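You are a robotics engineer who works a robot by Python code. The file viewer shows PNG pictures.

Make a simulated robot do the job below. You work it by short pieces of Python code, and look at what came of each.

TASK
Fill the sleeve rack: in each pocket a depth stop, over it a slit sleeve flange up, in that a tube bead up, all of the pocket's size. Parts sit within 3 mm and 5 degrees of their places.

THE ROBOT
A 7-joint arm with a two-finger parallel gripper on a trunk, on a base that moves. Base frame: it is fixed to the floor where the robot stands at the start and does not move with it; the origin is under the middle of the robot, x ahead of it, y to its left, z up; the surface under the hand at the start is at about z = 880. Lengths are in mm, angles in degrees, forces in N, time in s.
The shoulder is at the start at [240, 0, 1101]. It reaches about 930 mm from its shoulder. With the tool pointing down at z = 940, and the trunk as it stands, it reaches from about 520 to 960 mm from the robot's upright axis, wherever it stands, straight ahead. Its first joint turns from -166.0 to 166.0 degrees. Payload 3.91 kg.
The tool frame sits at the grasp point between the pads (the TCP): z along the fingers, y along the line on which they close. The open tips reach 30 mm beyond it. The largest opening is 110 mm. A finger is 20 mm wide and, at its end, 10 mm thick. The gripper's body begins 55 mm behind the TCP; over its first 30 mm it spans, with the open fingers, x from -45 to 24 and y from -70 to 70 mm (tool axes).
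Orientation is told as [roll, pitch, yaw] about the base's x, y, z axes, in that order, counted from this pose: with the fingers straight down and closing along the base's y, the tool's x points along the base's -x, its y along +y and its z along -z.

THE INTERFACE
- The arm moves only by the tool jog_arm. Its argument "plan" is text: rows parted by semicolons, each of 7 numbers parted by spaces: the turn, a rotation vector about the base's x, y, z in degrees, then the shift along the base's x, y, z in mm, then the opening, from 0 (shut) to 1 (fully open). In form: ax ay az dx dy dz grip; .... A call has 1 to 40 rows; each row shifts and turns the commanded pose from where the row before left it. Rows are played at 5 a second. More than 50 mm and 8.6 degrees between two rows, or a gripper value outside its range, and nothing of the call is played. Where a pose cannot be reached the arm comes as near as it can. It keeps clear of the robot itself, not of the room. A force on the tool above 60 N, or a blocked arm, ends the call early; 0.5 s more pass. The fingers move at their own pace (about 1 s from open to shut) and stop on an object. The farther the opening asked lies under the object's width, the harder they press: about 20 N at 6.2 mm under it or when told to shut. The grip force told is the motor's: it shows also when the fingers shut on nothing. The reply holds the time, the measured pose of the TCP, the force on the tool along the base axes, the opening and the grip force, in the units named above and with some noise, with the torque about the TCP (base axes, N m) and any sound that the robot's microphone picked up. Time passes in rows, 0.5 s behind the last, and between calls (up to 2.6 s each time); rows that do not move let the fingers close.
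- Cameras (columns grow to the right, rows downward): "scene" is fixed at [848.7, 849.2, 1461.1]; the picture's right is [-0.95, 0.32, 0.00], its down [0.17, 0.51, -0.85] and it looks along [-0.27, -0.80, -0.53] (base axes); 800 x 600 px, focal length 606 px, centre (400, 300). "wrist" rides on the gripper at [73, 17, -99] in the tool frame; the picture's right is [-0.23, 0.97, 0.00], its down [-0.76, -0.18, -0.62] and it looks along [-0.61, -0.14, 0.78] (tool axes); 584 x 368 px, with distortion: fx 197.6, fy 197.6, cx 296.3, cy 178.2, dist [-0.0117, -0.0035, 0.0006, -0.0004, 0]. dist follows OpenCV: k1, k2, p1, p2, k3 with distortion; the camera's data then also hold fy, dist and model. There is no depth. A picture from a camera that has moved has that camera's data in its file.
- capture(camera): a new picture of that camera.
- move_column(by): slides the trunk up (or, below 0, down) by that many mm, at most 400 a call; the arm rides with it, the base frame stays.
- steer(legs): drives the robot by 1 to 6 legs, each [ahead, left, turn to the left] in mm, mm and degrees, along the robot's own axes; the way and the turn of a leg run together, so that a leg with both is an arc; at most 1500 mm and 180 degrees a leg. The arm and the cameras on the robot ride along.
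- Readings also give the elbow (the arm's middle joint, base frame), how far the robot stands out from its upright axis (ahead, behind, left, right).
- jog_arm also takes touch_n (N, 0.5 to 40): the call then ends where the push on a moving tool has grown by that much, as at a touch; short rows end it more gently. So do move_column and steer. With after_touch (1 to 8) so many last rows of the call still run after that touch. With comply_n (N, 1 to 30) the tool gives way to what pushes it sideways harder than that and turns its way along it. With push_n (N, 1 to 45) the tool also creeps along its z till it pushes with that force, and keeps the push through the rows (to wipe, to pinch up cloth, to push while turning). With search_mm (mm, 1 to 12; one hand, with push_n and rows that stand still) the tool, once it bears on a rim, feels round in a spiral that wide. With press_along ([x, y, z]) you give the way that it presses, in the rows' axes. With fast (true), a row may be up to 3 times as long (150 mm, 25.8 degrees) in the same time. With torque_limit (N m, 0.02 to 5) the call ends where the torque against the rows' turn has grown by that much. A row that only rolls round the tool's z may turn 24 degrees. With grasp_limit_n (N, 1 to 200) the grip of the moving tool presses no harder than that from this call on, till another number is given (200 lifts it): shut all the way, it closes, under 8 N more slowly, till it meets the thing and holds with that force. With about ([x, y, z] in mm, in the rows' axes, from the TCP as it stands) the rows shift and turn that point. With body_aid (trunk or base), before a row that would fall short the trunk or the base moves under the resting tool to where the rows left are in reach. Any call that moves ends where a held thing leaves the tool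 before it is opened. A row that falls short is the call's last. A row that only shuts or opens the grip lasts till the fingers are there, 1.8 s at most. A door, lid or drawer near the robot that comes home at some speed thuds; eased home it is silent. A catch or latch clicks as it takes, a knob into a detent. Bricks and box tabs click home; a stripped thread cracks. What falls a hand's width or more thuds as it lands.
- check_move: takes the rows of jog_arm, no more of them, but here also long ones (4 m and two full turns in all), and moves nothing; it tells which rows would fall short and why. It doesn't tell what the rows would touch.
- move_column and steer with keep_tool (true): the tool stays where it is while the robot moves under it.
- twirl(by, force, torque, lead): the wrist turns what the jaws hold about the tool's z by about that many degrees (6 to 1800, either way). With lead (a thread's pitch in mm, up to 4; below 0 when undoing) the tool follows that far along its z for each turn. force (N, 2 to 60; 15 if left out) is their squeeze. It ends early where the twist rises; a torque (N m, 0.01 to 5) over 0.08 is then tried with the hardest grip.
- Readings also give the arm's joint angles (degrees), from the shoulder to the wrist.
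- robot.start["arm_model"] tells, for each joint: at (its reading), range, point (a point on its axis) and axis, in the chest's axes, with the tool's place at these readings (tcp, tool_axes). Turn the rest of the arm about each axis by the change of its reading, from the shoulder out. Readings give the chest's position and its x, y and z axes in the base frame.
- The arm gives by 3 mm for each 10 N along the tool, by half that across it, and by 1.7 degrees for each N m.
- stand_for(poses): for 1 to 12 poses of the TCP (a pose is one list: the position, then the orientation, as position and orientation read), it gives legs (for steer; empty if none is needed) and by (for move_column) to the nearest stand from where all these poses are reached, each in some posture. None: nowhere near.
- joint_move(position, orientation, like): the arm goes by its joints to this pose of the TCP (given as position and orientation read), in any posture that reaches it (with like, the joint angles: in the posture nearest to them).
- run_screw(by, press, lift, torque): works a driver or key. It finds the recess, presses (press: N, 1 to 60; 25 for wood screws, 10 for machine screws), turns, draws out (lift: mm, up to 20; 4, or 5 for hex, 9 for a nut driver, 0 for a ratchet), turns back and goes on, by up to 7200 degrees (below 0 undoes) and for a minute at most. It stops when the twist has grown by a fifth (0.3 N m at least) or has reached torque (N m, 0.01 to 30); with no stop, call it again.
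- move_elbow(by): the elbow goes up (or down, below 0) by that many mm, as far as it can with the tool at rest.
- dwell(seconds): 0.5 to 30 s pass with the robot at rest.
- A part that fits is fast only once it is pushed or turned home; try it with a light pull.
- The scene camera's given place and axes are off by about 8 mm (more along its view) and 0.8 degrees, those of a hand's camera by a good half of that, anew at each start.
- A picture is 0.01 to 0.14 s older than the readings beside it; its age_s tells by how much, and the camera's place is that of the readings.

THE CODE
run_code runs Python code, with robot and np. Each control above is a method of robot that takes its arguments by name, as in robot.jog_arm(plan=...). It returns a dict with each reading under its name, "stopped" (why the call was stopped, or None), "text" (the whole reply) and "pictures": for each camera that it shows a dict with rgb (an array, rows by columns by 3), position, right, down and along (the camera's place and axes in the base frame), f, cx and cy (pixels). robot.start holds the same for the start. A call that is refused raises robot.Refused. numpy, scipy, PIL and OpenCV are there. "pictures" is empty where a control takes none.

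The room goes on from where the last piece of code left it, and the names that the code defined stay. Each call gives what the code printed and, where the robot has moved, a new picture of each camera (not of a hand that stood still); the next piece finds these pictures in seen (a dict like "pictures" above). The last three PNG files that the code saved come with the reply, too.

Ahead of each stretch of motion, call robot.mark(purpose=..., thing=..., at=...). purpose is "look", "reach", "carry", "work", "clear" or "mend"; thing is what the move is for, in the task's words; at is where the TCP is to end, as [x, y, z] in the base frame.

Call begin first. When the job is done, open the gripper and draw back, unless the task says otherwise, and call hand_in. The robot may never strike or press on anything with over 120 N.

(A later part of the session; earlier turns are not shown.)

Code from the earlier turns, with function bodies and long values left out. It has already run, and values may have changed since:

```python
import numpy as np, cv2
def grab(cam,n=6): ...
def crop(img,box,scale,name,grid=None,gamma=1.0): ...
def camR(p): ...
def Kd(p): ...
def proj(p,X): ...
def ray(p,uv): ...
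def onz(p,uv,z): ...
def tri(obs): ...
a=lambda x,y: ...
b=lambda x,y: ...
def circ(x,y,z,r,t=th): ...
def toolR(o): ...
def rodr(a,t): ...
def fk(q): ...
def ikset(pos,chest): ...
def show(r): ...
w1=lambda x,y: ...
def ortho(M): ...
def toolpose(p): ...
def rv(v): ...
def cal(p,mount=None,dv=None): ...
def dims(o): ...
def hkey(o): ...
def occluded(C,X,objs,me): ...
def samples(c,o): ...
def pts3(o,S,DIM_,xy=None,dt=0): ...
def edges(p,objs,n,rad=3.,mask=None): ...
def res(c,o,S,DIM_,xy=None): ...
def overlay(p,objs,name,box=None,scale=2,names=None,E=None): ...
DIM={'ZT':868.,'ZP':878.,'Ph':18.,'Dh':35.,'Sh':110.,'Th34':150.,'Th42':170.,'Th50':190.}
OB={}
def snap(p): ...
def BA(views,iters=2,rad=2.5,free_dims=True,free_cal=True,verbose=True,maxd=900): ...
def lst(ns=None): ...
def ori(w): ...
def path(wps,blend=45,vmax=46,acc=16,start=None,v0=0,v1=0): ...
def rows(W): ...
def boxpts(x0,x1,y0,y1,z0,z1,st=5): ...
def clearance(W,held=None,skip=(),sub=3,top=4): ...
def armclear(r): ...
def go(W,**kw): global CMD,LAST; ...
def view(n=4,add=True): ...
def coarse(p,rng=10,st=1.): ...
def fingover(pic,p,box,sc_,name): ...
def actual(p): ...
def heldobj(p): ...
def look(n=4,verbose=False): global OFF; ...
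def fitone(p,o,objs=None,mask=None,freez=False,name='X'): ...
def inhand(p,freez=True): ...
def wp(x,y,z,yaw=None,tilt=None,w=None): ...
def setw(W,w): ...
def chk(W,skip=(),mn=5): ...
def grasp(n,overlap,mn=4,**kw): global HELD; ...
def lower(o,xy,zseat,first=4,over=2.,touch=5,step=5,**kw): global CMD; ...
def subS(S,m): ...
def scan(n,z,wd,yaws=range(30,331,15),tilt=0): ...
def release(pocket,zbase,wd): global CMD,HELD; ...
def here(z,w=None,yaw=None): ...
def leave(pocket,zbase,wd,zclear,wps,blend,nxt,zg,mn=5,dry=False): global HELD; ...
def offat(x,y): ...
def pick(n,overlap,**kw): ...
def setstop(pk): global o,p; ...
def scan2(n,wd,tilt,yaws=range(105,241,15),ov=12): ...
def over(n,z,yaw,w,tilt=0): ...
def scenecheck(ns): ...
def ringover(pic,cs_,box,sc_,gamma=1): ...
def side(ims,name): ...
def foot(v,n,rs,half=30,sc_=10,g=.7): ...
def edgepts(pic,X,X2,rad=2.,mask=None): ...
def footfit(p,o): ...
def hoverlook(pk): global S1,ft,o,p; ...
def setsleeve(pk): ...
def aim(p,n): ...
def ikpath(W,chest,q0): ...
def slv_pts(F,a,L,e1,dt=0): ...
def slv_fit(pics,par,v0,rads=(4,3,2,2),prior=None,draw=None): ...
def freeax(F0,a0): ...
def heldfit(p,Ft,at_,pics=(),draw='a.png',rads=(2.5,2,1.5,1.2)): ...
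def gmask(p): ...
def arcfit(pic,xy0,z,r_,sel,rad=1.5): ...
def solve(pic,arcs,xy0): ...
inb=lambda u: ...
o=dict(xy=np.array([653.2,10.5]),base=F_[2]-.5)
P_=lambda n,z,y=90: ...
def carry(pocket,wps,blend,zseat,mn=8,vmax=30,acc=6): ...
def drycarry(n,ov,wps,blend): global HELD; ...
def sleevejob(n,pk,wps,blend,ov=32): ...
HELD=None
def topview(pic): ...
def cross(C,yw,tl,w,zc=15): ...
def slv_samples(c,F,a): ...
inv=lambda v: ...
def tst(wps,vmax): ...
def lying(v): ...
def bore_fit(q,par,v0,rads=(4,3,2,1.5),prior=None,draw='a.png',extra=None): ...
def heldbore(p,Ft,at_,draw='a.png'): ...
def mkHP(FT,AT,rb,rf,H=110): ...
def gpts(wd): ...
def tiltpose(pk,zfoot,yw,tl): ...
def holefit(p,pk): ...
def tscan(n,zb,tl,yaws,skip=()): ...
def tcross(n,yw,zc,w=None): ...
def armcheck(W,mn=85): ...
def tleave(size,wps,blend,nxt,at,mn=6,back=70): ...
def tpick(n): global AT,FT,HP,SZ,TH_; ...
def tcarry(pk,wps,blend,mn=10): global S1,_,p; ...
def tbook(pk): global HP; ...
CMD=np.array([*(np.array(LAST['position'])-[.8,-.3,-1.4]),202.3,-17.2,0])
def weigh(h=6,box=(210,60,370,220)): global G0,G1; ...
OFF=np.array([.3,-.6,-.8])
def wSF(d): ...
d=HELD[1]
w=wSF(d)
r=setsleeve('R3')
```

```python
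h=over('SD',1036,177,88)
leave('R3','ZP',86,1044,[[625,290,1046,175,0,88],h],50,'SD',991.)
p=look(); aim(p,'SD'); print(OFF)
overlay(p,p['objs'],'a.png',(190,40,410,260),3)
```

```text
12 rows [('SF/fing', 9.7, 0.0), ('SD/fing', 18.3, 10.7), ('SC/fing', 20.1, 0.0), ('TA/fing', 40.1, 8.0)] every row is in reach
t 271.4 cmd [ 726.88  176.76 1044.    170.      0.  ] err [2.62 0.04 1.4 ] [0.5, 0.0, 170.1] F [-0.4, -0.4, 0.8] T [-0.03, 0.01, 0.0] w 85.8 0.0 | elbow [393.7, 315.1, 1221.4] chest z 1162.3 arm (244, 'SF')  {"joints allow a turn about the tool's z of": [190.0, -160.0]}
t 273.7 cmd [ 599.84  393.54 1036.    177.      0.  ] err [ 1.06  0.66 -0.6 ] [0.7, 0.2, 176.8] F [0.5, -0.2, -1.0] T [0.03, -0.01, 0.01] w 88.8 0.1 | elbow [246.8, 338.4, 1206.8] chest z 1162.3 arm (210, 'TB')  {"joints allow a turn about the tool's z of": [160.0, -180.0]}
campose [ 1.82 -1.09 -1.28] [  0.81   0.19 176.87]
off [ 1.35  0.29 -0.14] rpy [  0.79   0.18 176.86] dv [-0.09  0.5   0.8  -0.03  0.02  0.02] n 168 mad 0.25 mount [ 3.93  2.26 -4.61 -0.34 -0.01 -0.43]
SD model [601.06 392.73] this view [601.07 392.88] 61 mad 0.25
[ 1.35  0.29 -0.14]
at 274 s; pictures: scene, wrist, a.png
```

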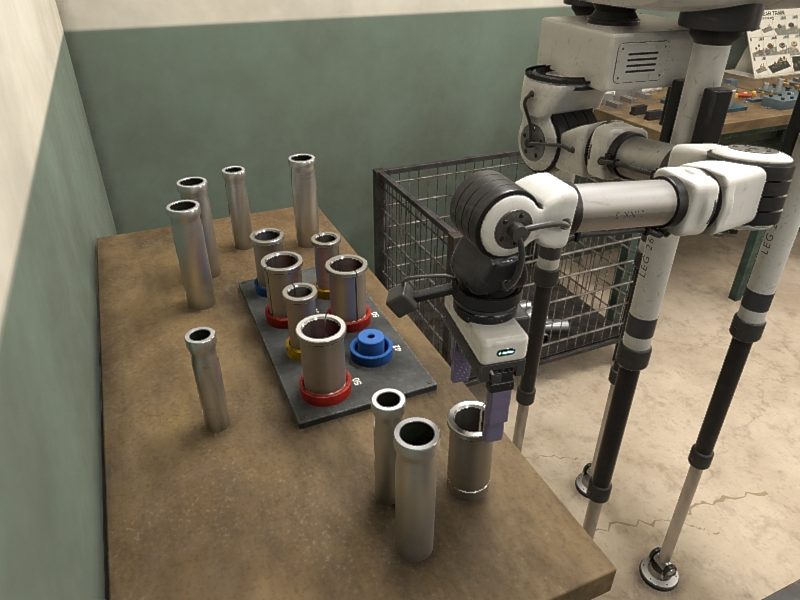

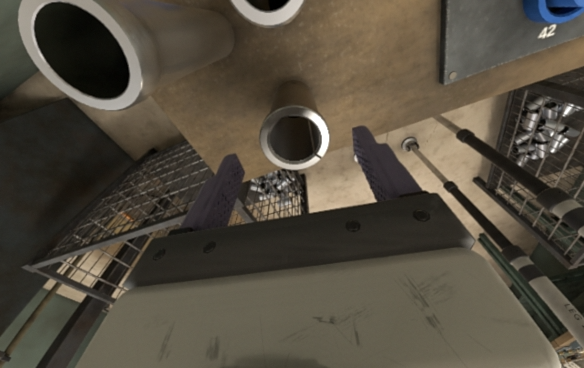

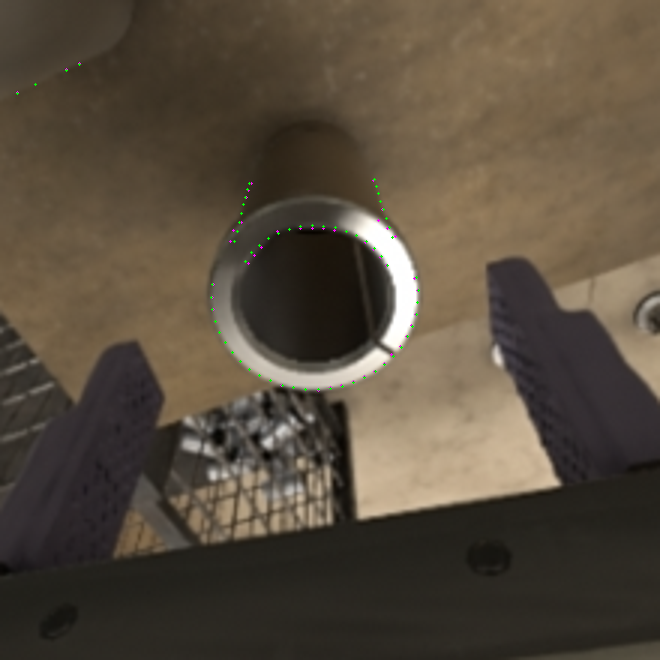

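```python
def wSD(d):
    e=over('B2',945+d,160,0)
    return [[600,392.5,918+d,177,0,0],[615,290,946+d,172,0,0],e]
drycarry('SD',28,wSD,30)
pick('SD',28); r=weigh()
```

```text
dry [('b2/part', 18.9, 10.3), ('B2/part', 36.0, 11.0), ('SF/part', 37.2, 8.7), ('TB/body', 41.1, 0.0)] every row is in reach
5 rows [('SD/fing', 14.6, 3.0), ('TB/body', 42.5, 4.7), ('TB/cam', 51.8, 5.0), ('TA/cam', 52.6, 5.0)] every row is in reach
t 276.3 cmd [599.72 392.6  991.3  177.     0.  ] err [1.18 0.6  1.  ] [0.6, 0.2, 176.8] F [1.2, 0.1, -0.3] T [0.01, 0.01, 0.02] w 60.0 20.3 | elbow [244.8, 342.4, 1178.9] chest z 1162.6 arm (171, 'TB')  {"joints allow a turn about the tool's z of": [160.0, -180.0]}
t 277.2 cmd [599.72 392.6  997.3  177.     0.  ] err [ 1.68  0.8  -1.7 ] [0.7, 0.2, 176.8] F [0.7, 0.5, -6.3] T [0.01, -0.02, 0.0] w 60.0 20.1 | elbow [245.1, 340.0, 1181.2] chest z 1162.5 arm (175, 'TB')  {'mean force': [-0.49, -0.18, -6.12], "joints allow a turn about the tool's z of": [160.0, -180.0]}
at 277 s; pictures: scene, wrist, w.png
```

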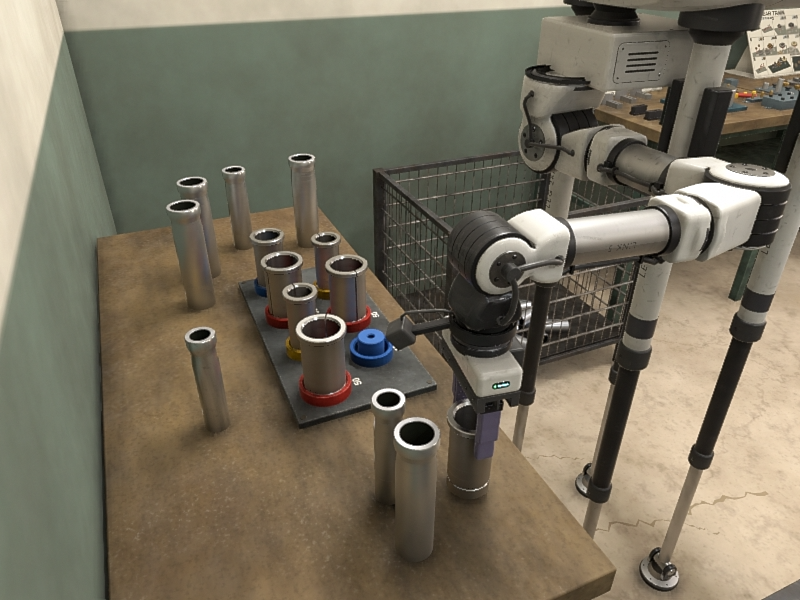

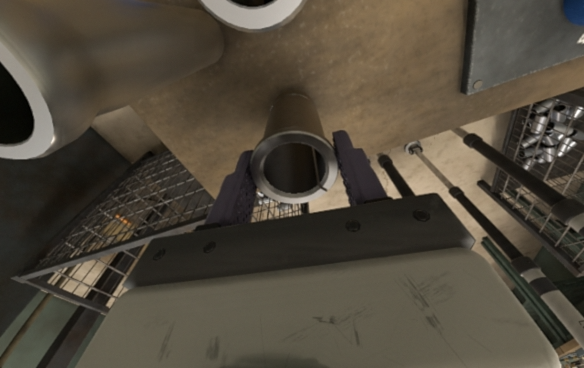

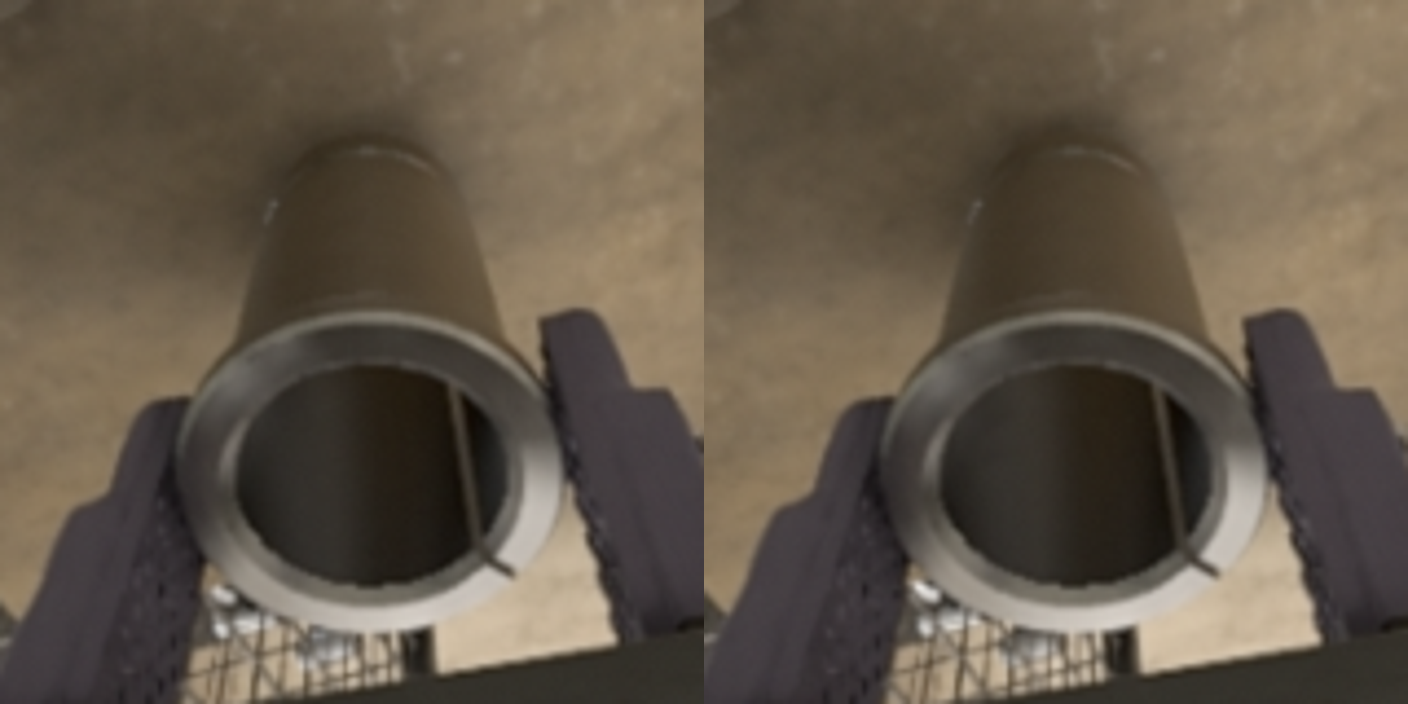

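```python
carry('B2',wSD(HELD[1]),30,DIM['ZP'])
hoverlook('B2'); print(ft)
```

```text
16 rows [('b2/part', 18.9, 14.7), ('B2/part', 36.0, 16.0), ('SF/part', 37.2, 12.0), ('SG/fing', 42.0, 16.0)] every row is in reach
t 280.7 cmd [ 641.68  116.09 1056.25  160.      0.  ] err [ 1.92 -0.59  1.05] [0.5, 0.1, 159.9] F [0.2, 0.1, -5.6] T [-0.01, -0.01, -0.02] w 60.0 19.7 | elbow [351.3, 328.9, 1230.3] chest z 1161.9 arm (270, 'SF')  {"joints allow a turn about the tool's z of": [190.0, -120.0]}
campose [ 2.03 -0.91 -0.64] [  0.42   0.13 159.91]
off [ 2.17 -0.48  0.19] rpy [  0.42   0.13 159.93] dv [ 0.2   0.26 -0.02  0.04 -0.02  0.02] n 340 mad 0.25 mount [ 3.95  2.25 -4.61 -0.34 -0.01 -0.43]
in hand (tool) [ -0.46  -0.88 111.24] expected [  0.     0.   111.25] n 50 mad 0.61
top [643.67 115.74] 945.1887568465704 pocket [643.07 115.47] [640.8  116.76]
foot - top [-0.13 -0.04] (toward cam -0.08) n 37 mad 0.42
[-0.13 -0.04]
at 281 s; pictures: scene, wrist, b.png
```

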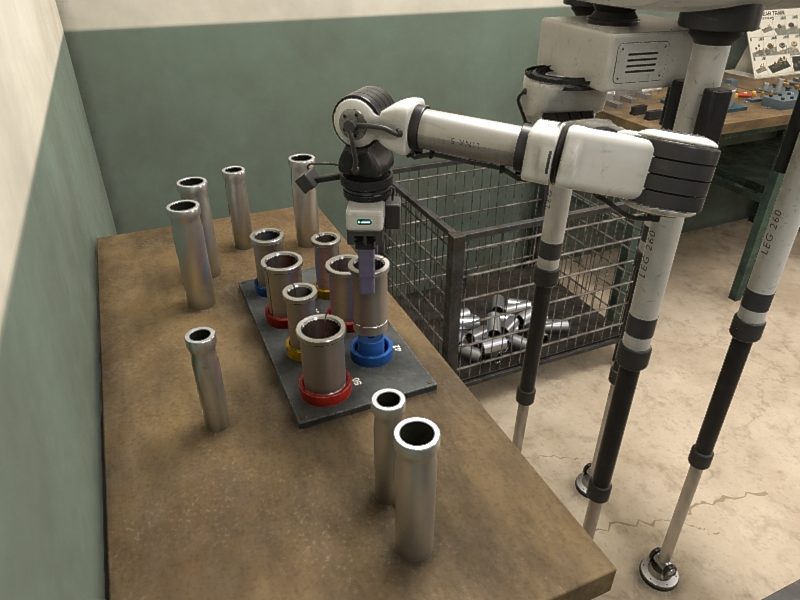

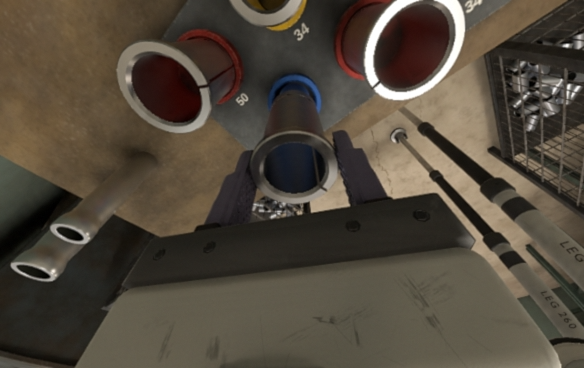

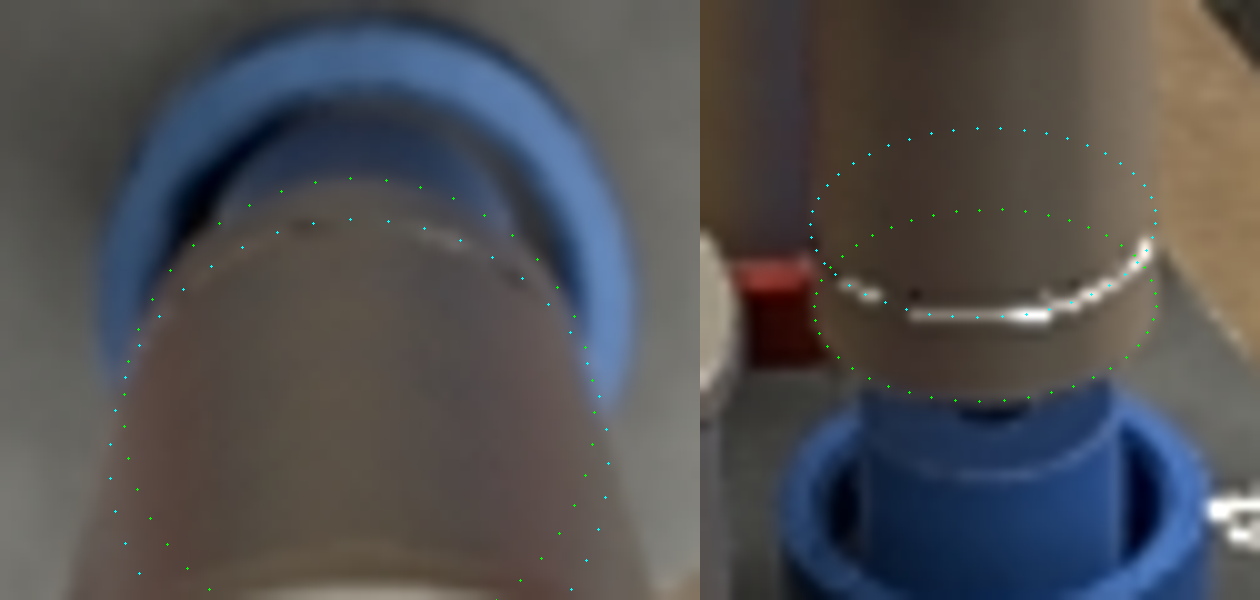

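```python
o['mad']=.5; r=setsleeve('B2')
scan('TA',1031,62,yaws=range(60,271,10))
```

```text
shift [-0.17 -0.46]
t 283.6 cmd [641.51 115.63 998.87 160.     0.  ] err [2.09 0.47 5.33] [0.4, 0.3, 160.0] F [-1.3, 0.3, 7.1] T [-0.04, 0.02, 0.03] w 60.0 19.6 | elbow [350.7, 332.5, 1202.9] chest z 1162.4 arm (219, 'SF')  {"joints allow a turn about the tool's z of": [190.0, -150.0]}
above seat 1.1
TA 60:31 70:37 80:37 90:38 100:38 110:37 120:35 130:28 140:20 150:13 160:8 170:6 180:7 190:6 200:6 210:9 220:15 230:23 240:31 250:37 260:43 270:47
at 284 s; pictures: scene, wrist
```

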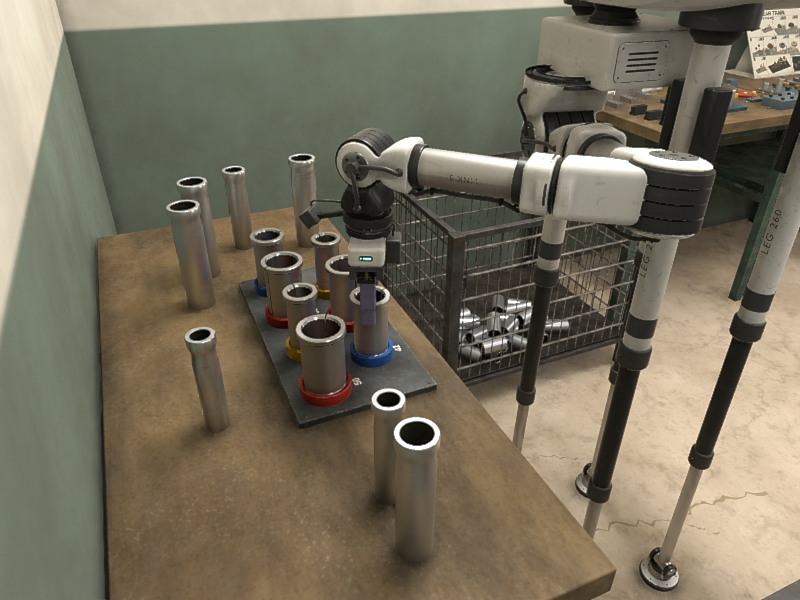

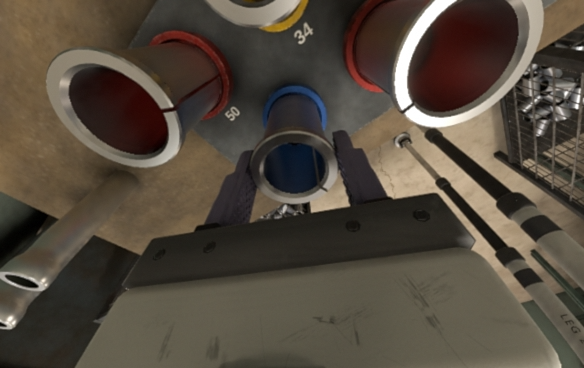

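```python
h=over('TA',1076,130,62)
leave('B2','ZP',78,1044,[[660,200,1078,150,0,72],h],50,'TA',1031.)
p=look(); aim(p,'TA'); print(OFF)
overlay(p,p['objs'],'a.png',(190,40,410,260),3)
scenecheck(['SA','SB','SC','SD','SE','SF','SG'])
```

```text
12 rows [('SD/fing', 9.6, 0.0), ('TA/fing', 17.5, 10.7), ('SG/fing', 19.1, 0.0), ('SF/fing', 26.6, 0.0)] every row is in reach
t 286.1 cmd [ 641.51  115.63 1044.    160.      0.  ] err [1.09 0.07 0.8 ] [0.5, -0.1, 160.0] F [0.5, -0.3, -0.3] T [0.03, 0.0, 0.01] w 77.9 0.0 | elbow [351.5, 329.4, 1225.8] chest z 1162.0 arm (246, 'SD')  {"joints allow a turn about the tool's z of": [190.0, -130.0]}
t 288.5 cmd [ 695.1  376.5 1076.   130.     0. ] err [ 0.6  0.2 -0.6] [0.6, 0.2, 130.2] F [0.1, 0.1, 0.8] T [-0.02, 0.03, -0.02] w 62.7 0.0 | elbow [345.2, 330.4, 1215.2] chest z 1162.0 arm (233, 'TB')  {"joints allow a turn about the tool's z of": [120.0, -220.0]}
campose [ 1.52 -0.78 -0.88] [  0.58   0.25 130.15]
off [ 1.2   0.17 -0.53] rpy [  0.58   0.22 130.17] dv [ 0.14  0.45  0.21  0.01 -0.   -0.  ] n 99 mad 0.13 mount [ 3.93  2.24 -4.61 -0.34 -0.01 -0.43]
TA model [696.62 375.98] this view [696.6  375.96] 85 mad 0.12
[ 1.2   0.17 -0.53]
SA height over seat -0.1, side -0.1, n 44 mad 0.17
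SB height over seat 2.0, side 3.4, n 32 mad 0.53
SC height over seat -0.2, side -0.1, n 46 mad 0.11
SD height over seat 1.3, side -0.6, n 31 mad 0.56
SE height over seat 0.1, side -0.5, n 46 mad 0.08
SF height over seat -0.3, side -0.1, n 39 mad 0.10
SG height over seat 0.0, side -0.0, n 37 mad 0.14
at 289 s; pictures: scene, wrist, a.png
```

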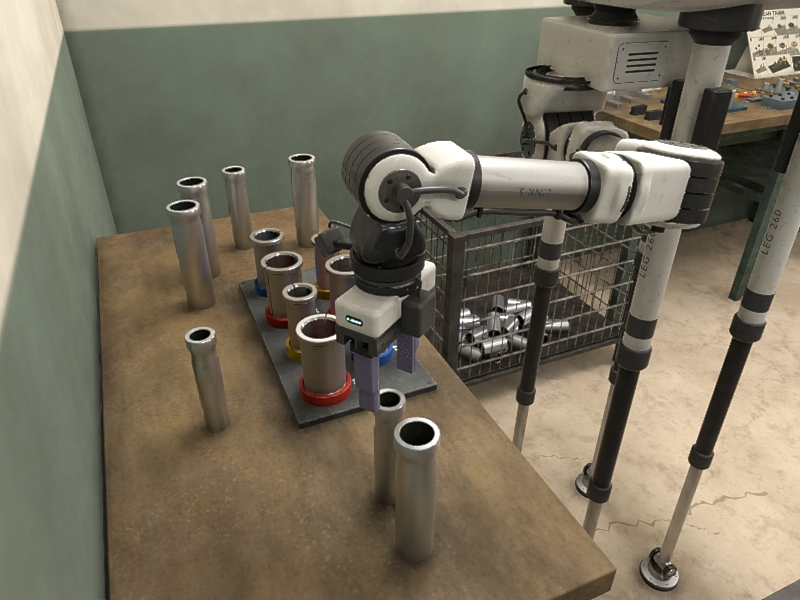

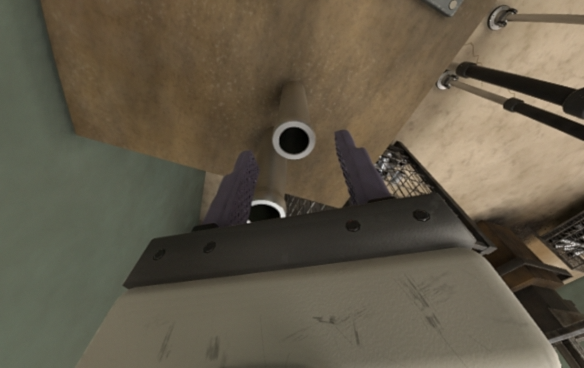

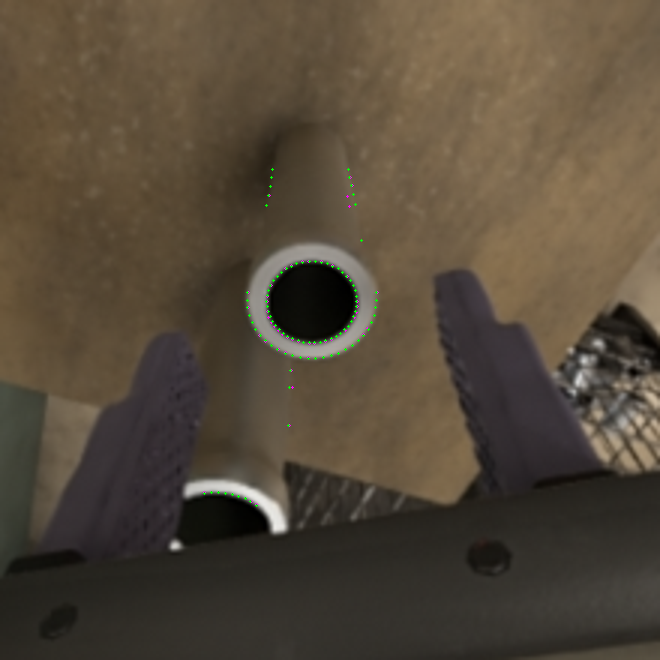

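```python
ZS=DIM['ZP']+34.8
def wTA(d):
    e=over('Y1',1016+d,130,0)
    return [[695.3,375.8,905+d,130,0,0],[690,300,1020+d,130,0,0],[e[0]+2,e[1]+30,1020+d,130,0,0],e]
drycarry('TA',33,wTA,30)
S1=grab('scene',4); side([ringover(S1,[],(175,315,230,375),10),ringover(S1,[],(385,405,450,465),10)],'c.png')
pick('TA',33); r=weigh()
```

```text
dry [('SB/part', 14.9, 17.0), ('SG/part', 18.7, 14.3), ('SF/part', 18.9, 8.3), ('SD/part', 18.9, 9.7)] every row is in reach
5 rows [('TA/fing', 11.8, 3.0), ('TB/fing', 28.1, 2.7), ('TB/body', 33.8, 5.0), ('TA/body', 52.5, 5.0)] every row is in reach
t 291.1 cmd [ 695.4   375.79 1026.26  130.      0.  ] err [1.1  1.51 0.14] [0.5, 0.0, 130.0] F [-0.5, -0.5, 0.0] T [-0.01, -0.03, 0.01] w 37.4 19.7 | elbow [341.0, 333.5, 1192.8] chest z 1162.0 arm (188, 'TB')  {"joints allow a turn about the tool's z of": [120.0, -220.0]}
t 292.0 cmd [ 695.4   375.79 1032.26  130.      0.  ] err [ 2.2   0.91 -2.36] [0.6, 0.0, 130.0] F [-0.5, 0.5, -4.7] T [-0.01, -0.04, 0.03] w 37.4 20.5 | elbow [343.6, 336.1, 1194.9] chest z 1161.9 arm (193, 'TB')  {'mean force': [-0.02, -0.11, -4.16], "joints allow a turn about the tool's z of": [120.0, -220.0]}
at 292 s; pictures: scene, wrist, c.png, w.png
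```

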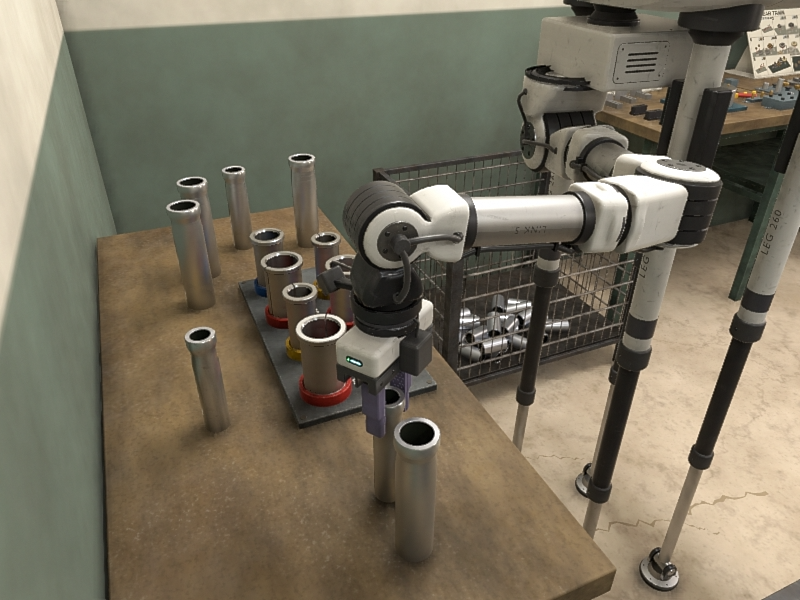

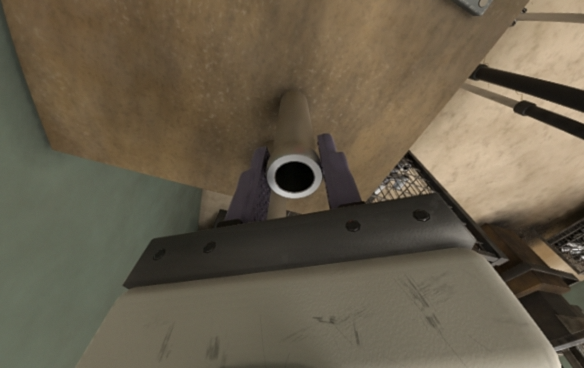

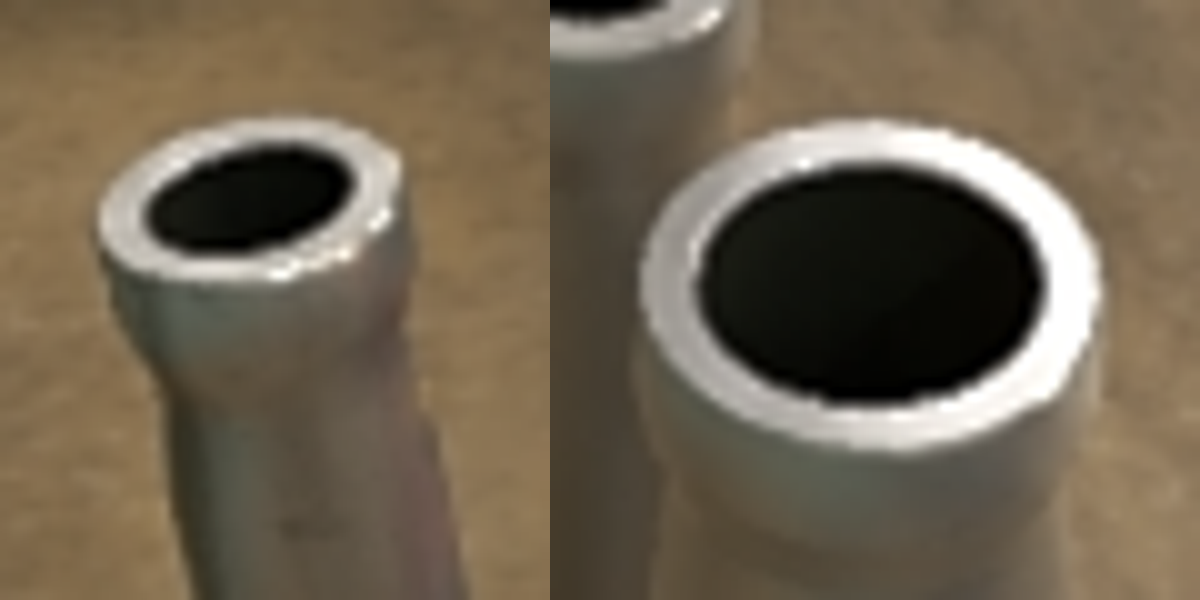

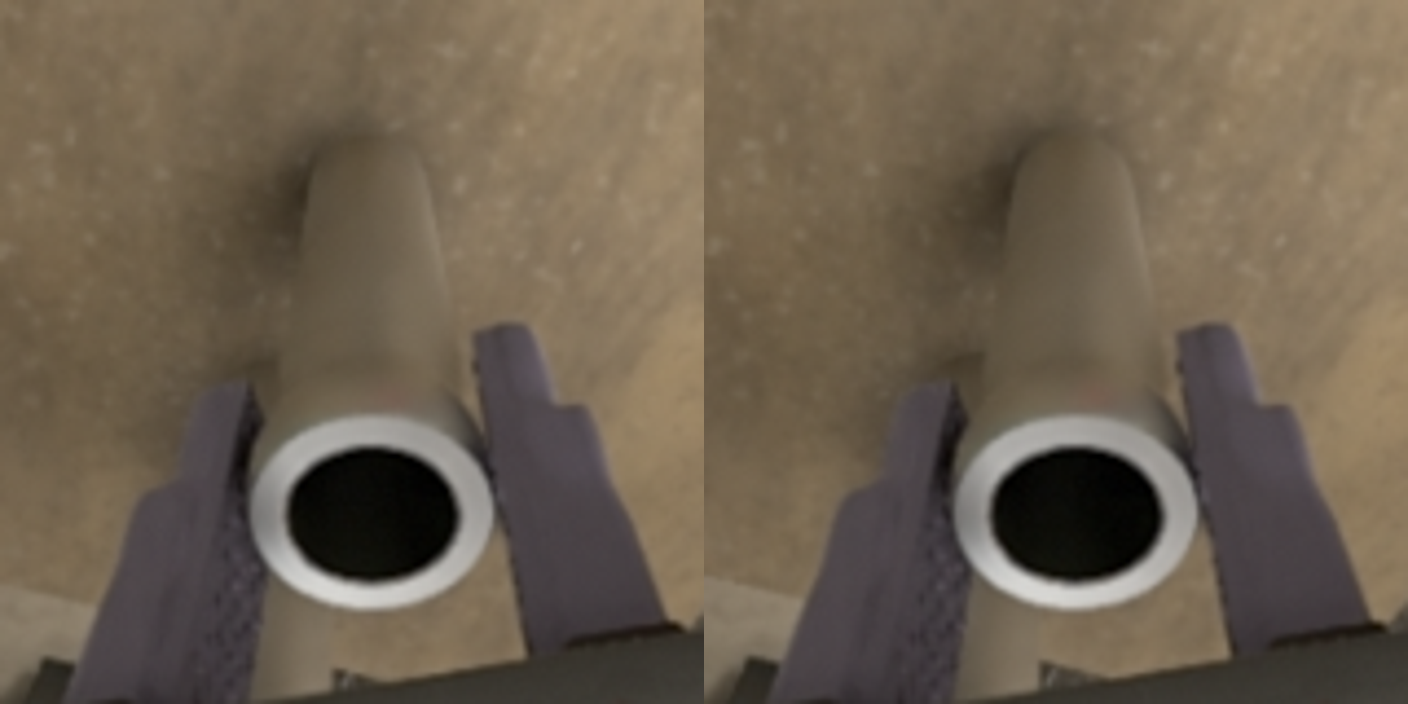

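```python
carry('Y1',wTA(HELD[1]),30,ZS)
hoverlook('Y1'); print(ft, OB['SB'])
scenecheck(['SA','SB','SC','SD','SE','SF','SG'])
```

```text
23 rows [('SB/part', 14.9, 23.0), ('SG/part', 18.9, 18.7), ('SF/part', 18.9, 11.3), ('SD/part', 18.9, 12.7)] every row is in reach
t 297.1 cmd [ 660.95  -93.08 1161.82  130.      0.  ] err [ 2.25  0.18 -0.42] [0.6, 0.0, 130.0] F [-0.6, -0.3, -4.8] T [-0.03, 0.02, -0.01] w 37.4 19.4 | elbow [495.8, 224.8, 1309.2] chest z 1162.3 arm (325, 'SD')  {"joints allow a turn about the tool's z of": [190.0, -160.0]}
campose [ 2.23 -0.13 -0.71] [  0.63   0.25 129.95]
off [ 2.57 -0.45 -0.33] rpy [  0.55   0.17 129.97] dv [ 0.33 -0.47  0.24 -0.   -0.08 -0.01] n 383 mad 0.25 mount [ 3.94  2.27 -4.61 -0.35 -0.01 -0.43]
in hand (tool) [ -0.2   -1.17 145.81] expected [  0.     0.   145.82] n 67 mad 0.24
top [663.49 -93.87] 1015.6808231805384 pocket [662.39 -93.42] [660.53 -92.21]
foot - top [-0.49 -0.22] (toward cam -0.02) n 37 mad 0.13
[-0.49 -0.22] {'kind': 'S', 'size': 34, 'xy': array([663.02, -93.51]), 'base': 'ZP', 'placed': 'Y1', 'sd': array([0.35, 0.54])}
SA height over seat -0.1, side -0.1, n 44 mad 0.20
SB height over seat -0.9, side -0.8, n 43 mad 0.35
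SC height over seat -0.4, side -0.2, n 46 mad 0.10
SD height over seat -0.1, side -0.3, n 46 mad 0.15
SE height over seat 0.0, side -0.6, n 46 mad 0.10
SF height over seat -0.4, side 0.0, n 45 mad 0.13
SG height over seat 0.0, side 0.1, n 45 mad 0.16
at 297 s; pictures: scene, wrist, b.png
```

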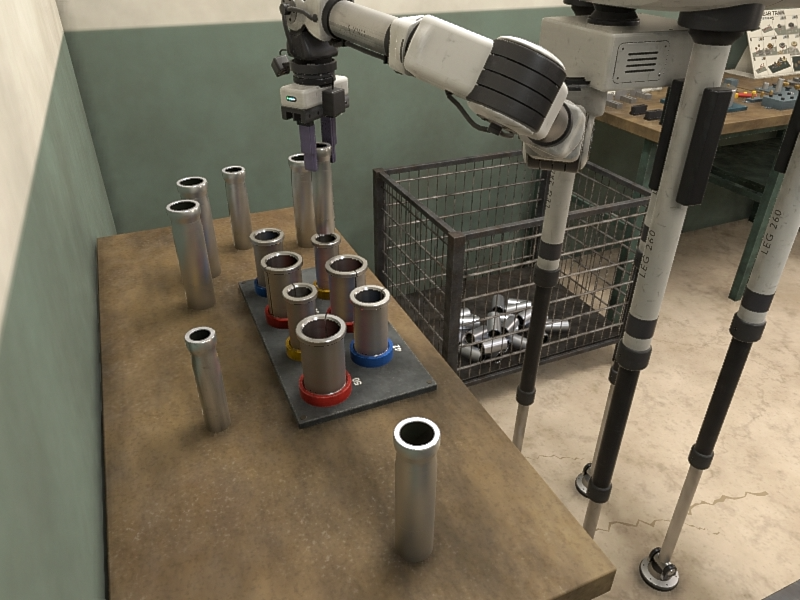

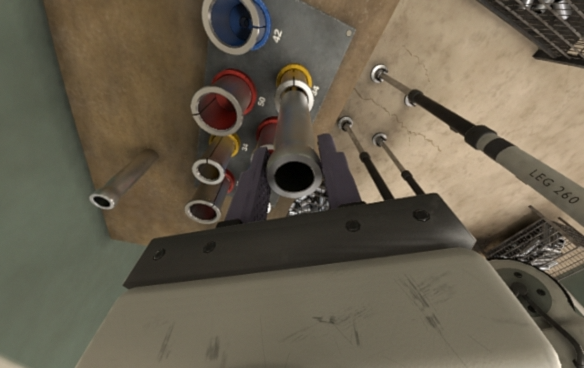

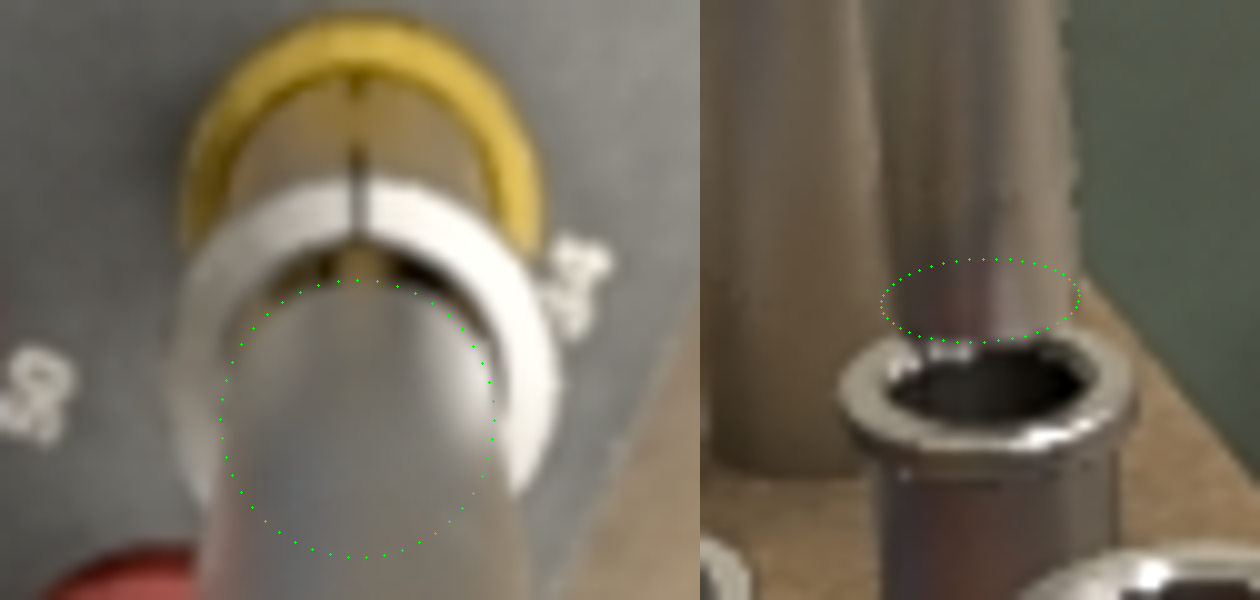

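```python
def slv(pk): return [k for k,v in OB.items() if v['kind']=='S' and v.get('placed')==pk][0]
def settube(pk,touch=13,foot=None):
    e=cal(p)['position'][:2]-o['xy']; e/=np.linalg.norm(e); v=ft-.2*e
    tgt=.5*(OB[pk]['xy']+OB[slv(pk)]['xy'])
    if foot is None:
        assert np.linalg.norm(v)<3.5 and np.linalg.norm(o['xy']-tgt)<5
        foot=o['xy']+.9*v
    return lower(dict(o,xy=np.array(foot)),tgt,ZS,step=4.9,touch=touch,over=4.)
r=settube('Y1')
```

```text
shift [-0.26  0.45]
t 301.9 cmd [ 660.69  -92.63 1068.76  130.      0.  ] err [ 3.01 -0.87  5.34] [0.4, 0.1, 130.0] F [1.2, -0.4, -1.3] T [0.03, -0.11, -0.01] w 37.4 19.8 | elbow [502.9, 230.3, 1276.0] chest z 1162.3 arm (276, 'SG') STOP stopped in row 20: the force on the tool changed by as much as was asked; the commanded pose now lies on the row's line, as far along as the tool got {"joints allow a turn about the tool's z of": [190.0, -160.0], 'stopped in row 20': "the force on the tool changed by as much as was asked; the commanded pose now lies on the row's line, as far along as the tool got"}
above seat 1.7
at 302 s; pictures: scene, wrist
```

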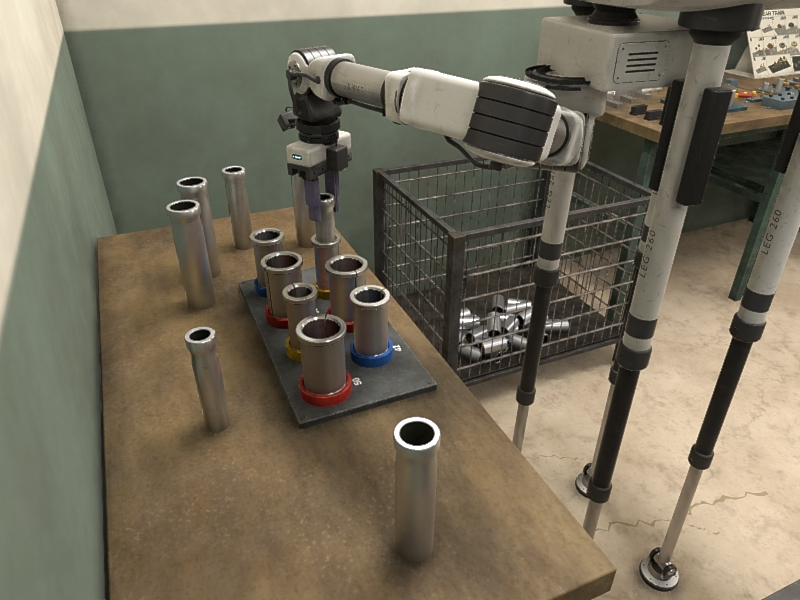

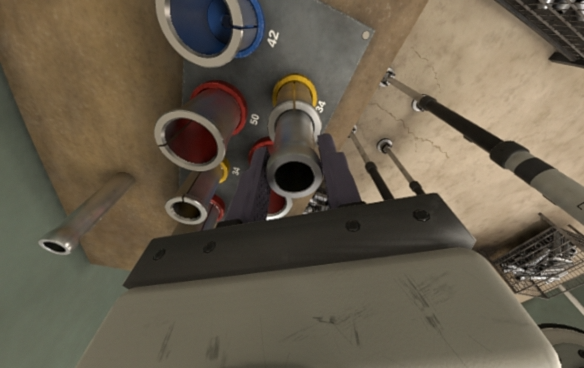

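```python
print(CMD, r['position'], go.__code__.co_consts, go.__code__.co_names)
print(r['text'])
for n in ['TD','TG','TF']: scan(n,1066,78,yaws=range(60,271,15))
scan('TE',1046,70,yaws=range(60,271,15))
```

```text
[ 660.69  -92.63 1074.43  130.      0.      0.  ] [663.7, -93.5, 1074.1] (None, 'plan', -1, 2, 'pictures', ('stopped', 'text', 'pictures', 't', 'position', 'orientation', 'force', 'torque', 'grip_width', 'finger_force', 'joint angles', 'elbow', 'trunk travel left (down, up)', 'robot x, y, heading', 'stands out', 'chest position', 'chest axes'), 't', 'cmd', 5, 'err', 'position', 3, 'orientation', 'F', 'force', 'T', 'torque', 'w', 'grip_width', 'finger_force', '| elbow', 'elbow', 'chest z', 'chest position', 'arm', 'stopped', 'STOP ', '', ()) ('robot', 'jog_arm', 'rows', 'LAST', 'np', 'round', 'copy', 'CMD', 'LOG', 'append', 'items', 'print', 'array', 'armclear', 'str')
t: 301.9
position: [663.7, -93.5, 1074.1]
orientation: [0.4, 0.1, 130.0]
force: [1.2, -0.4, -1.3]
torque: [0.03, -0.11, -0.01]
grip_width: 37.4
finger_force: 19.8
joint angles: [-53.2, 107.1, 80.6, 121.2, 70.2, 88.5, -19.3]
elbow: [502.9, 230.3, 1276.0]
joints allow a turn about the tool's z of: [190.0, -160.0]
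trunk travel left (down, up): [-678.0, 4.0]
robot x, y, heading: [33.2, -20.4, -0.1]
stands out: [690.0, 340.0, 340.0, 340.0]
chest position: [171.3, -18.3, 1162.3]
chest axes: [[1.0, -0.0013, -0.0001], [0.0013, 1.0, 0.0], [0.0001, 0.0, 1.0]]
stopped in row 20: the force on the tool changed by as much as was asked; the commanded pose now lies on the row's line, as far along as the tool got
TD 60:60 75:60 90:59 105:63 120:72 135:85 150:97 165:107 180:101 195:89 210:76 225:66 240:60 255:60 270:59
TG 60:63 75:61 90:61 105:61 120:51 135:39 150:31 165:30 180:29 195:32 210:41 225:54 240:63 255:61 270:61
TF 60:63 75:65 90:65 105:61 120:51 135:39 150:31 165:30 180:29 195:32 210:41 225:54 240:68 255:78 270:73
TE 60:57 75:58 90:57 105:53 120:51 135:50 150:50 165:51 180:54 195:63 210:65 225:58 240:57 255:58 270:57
at 302 s; pictures: none, as the robot has not moved
```

```python
ZS=927.2
h=over('TD',1116,135,80)
leave('Y1',ZS,58,1119,[h],50,'TD',1066.)
p=look(); aim(p,'TD'); print(OFF)
overlay(p,p['objs'],'a.png',(190,40,410,260),3)
scenecheck(['TA','SB'])
```

```text
11 rows [('TA/fing', 10.0, 0.0), ('TD/fing', 17.6, 9.7), ('SB/fing', 43.4, 0.0), ('TA/body', 53.4, 0.0)] every row is in reach
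t 303.5 cmd [ 660.69  -92.63 1119.    130.      0.  ] err [ 2.01 -0.27 -1.  ] [0.4, 0.1, 130.0] F [0.0, 0.2, 0.1] T [0.03, 0.01, 0.01] w 57.6 0.1 | elbow [501.0, 229.3, 1294.1] chest z 1162.4 arm (245, 'TA')  {"joints allow a turn about the tool's z of": [190.0, -160.0]}
t 305.6 cmd [ 654.4  -328.36 1116.    135.      0.  ] err [ 3.6   0.56 -1.  ] [0.4, 0.1, 134.9] F [0.2, 0.2, -0.1] T [0.02, 0.0, 0.02] w 79.7 0.0 | elbow [607.6, 31.2, 1284.1] chest z 1162.3 arm (219, 'TA')  {"joints allow a turn about the tool's z of": [210.0, -130.0]}
campose [ 4.28 -0.58 -1.39] [  0.48   0.04 134.96]
off [ 3.37  0.   -0.98] rpy [  0.43   0.   134.92] dv [-0.57  0.01  0.21  0.06  0.04 -0.01] n 405 mad 0.13 mount [ 3.91  2.28 -4.61 -0.34 -0.01 -0.42]
TD model [ 656.34 -328.7 ] this view [ 656.34 -328.79] 89 mad 0.12
[ 3.37  0.   -0.98]
TA height over seat 0.7, side -0.6, n 72 mad 0.24
SB height over seat -1.9, side 0.4, n 37 mad 0.30
at 306 s; pictures: scene, wrist, a.png
```

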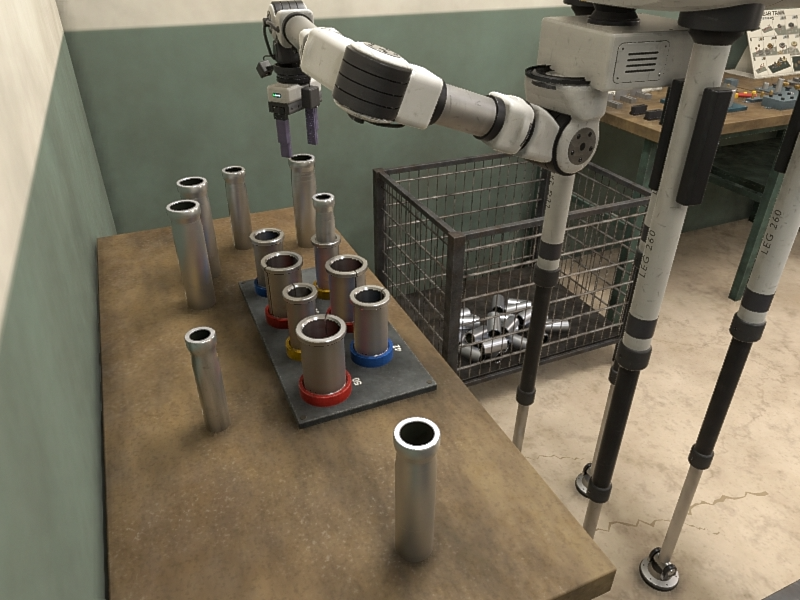

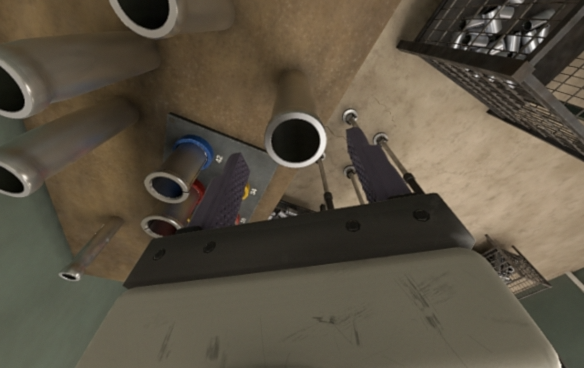

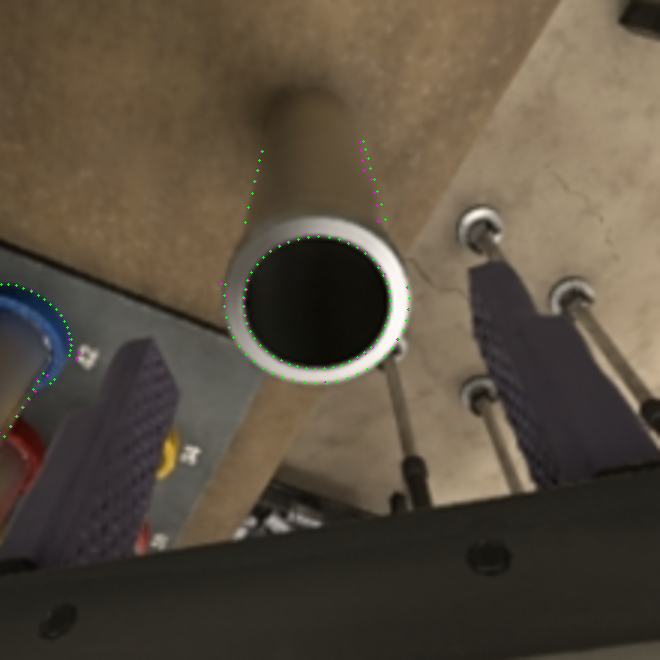

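```python
def wTD(d):
    e=over('R2',1017+d,135,0)
    return [[654,-328.5,900+d,135,0,0],[715,-235,1021+d,135,0,0],[728,-60,1021+d,135,0,0],[e[0],e[1],1018+d,135,0,0]]
drycarry('TD',33,wTD,35)
pick('TD',33); r=weigh(7)
```

```text
dry [('SG/part', 16.9, 14.0), ('SE/part', 18.6, 11.3), ('TA/part', 18.7, 9.3), ('SA/part', 19.9, 9.3)] every row is in reach
5 rows [('TD/fing', 11.6, 4.7), ('TD/body', 53.0, 5.0), ('TE/fing', 87.6, 5.0), ('TD/cam', 94.2, 5.0)] every row is in reach
t 308.1 cmd [ 652.97 -328.79 1066.74  135.      0.  ] err [ 1.93  0.89 -1.04] [0.5, 0.1, 135.0] F [0.5, 0.8, 0.2] T [0.02, 0.0, -0.04] w 53.5 19.7 | elbow [618.0, 30.7, 1262.1] chest z 1162.4 arm (189, 'TA')  {"joints allow a turn about the tool's z of": [210.0, -130.0]}
t 309.0 cmd [ 652.97 -328.79 1073.74  135.      0.  ] err [ 3.63 -1.01 -4.54] [0.5, 0.1, 134.9] F [-0.4, 0.0, -9.0] T [-0.02, 0.02, 0.06] w 53.4 20.1 | elbow [615.5, 30.6, 1262.5] chest z 1164.0 arm (193, 'TA')  {'mean force': [0.03, -0.19, -8.15], "joints allow a turn about the tool's z of": [210.0, -130.0]}
at 309 s; pictures: scene, wrist, w.png
```

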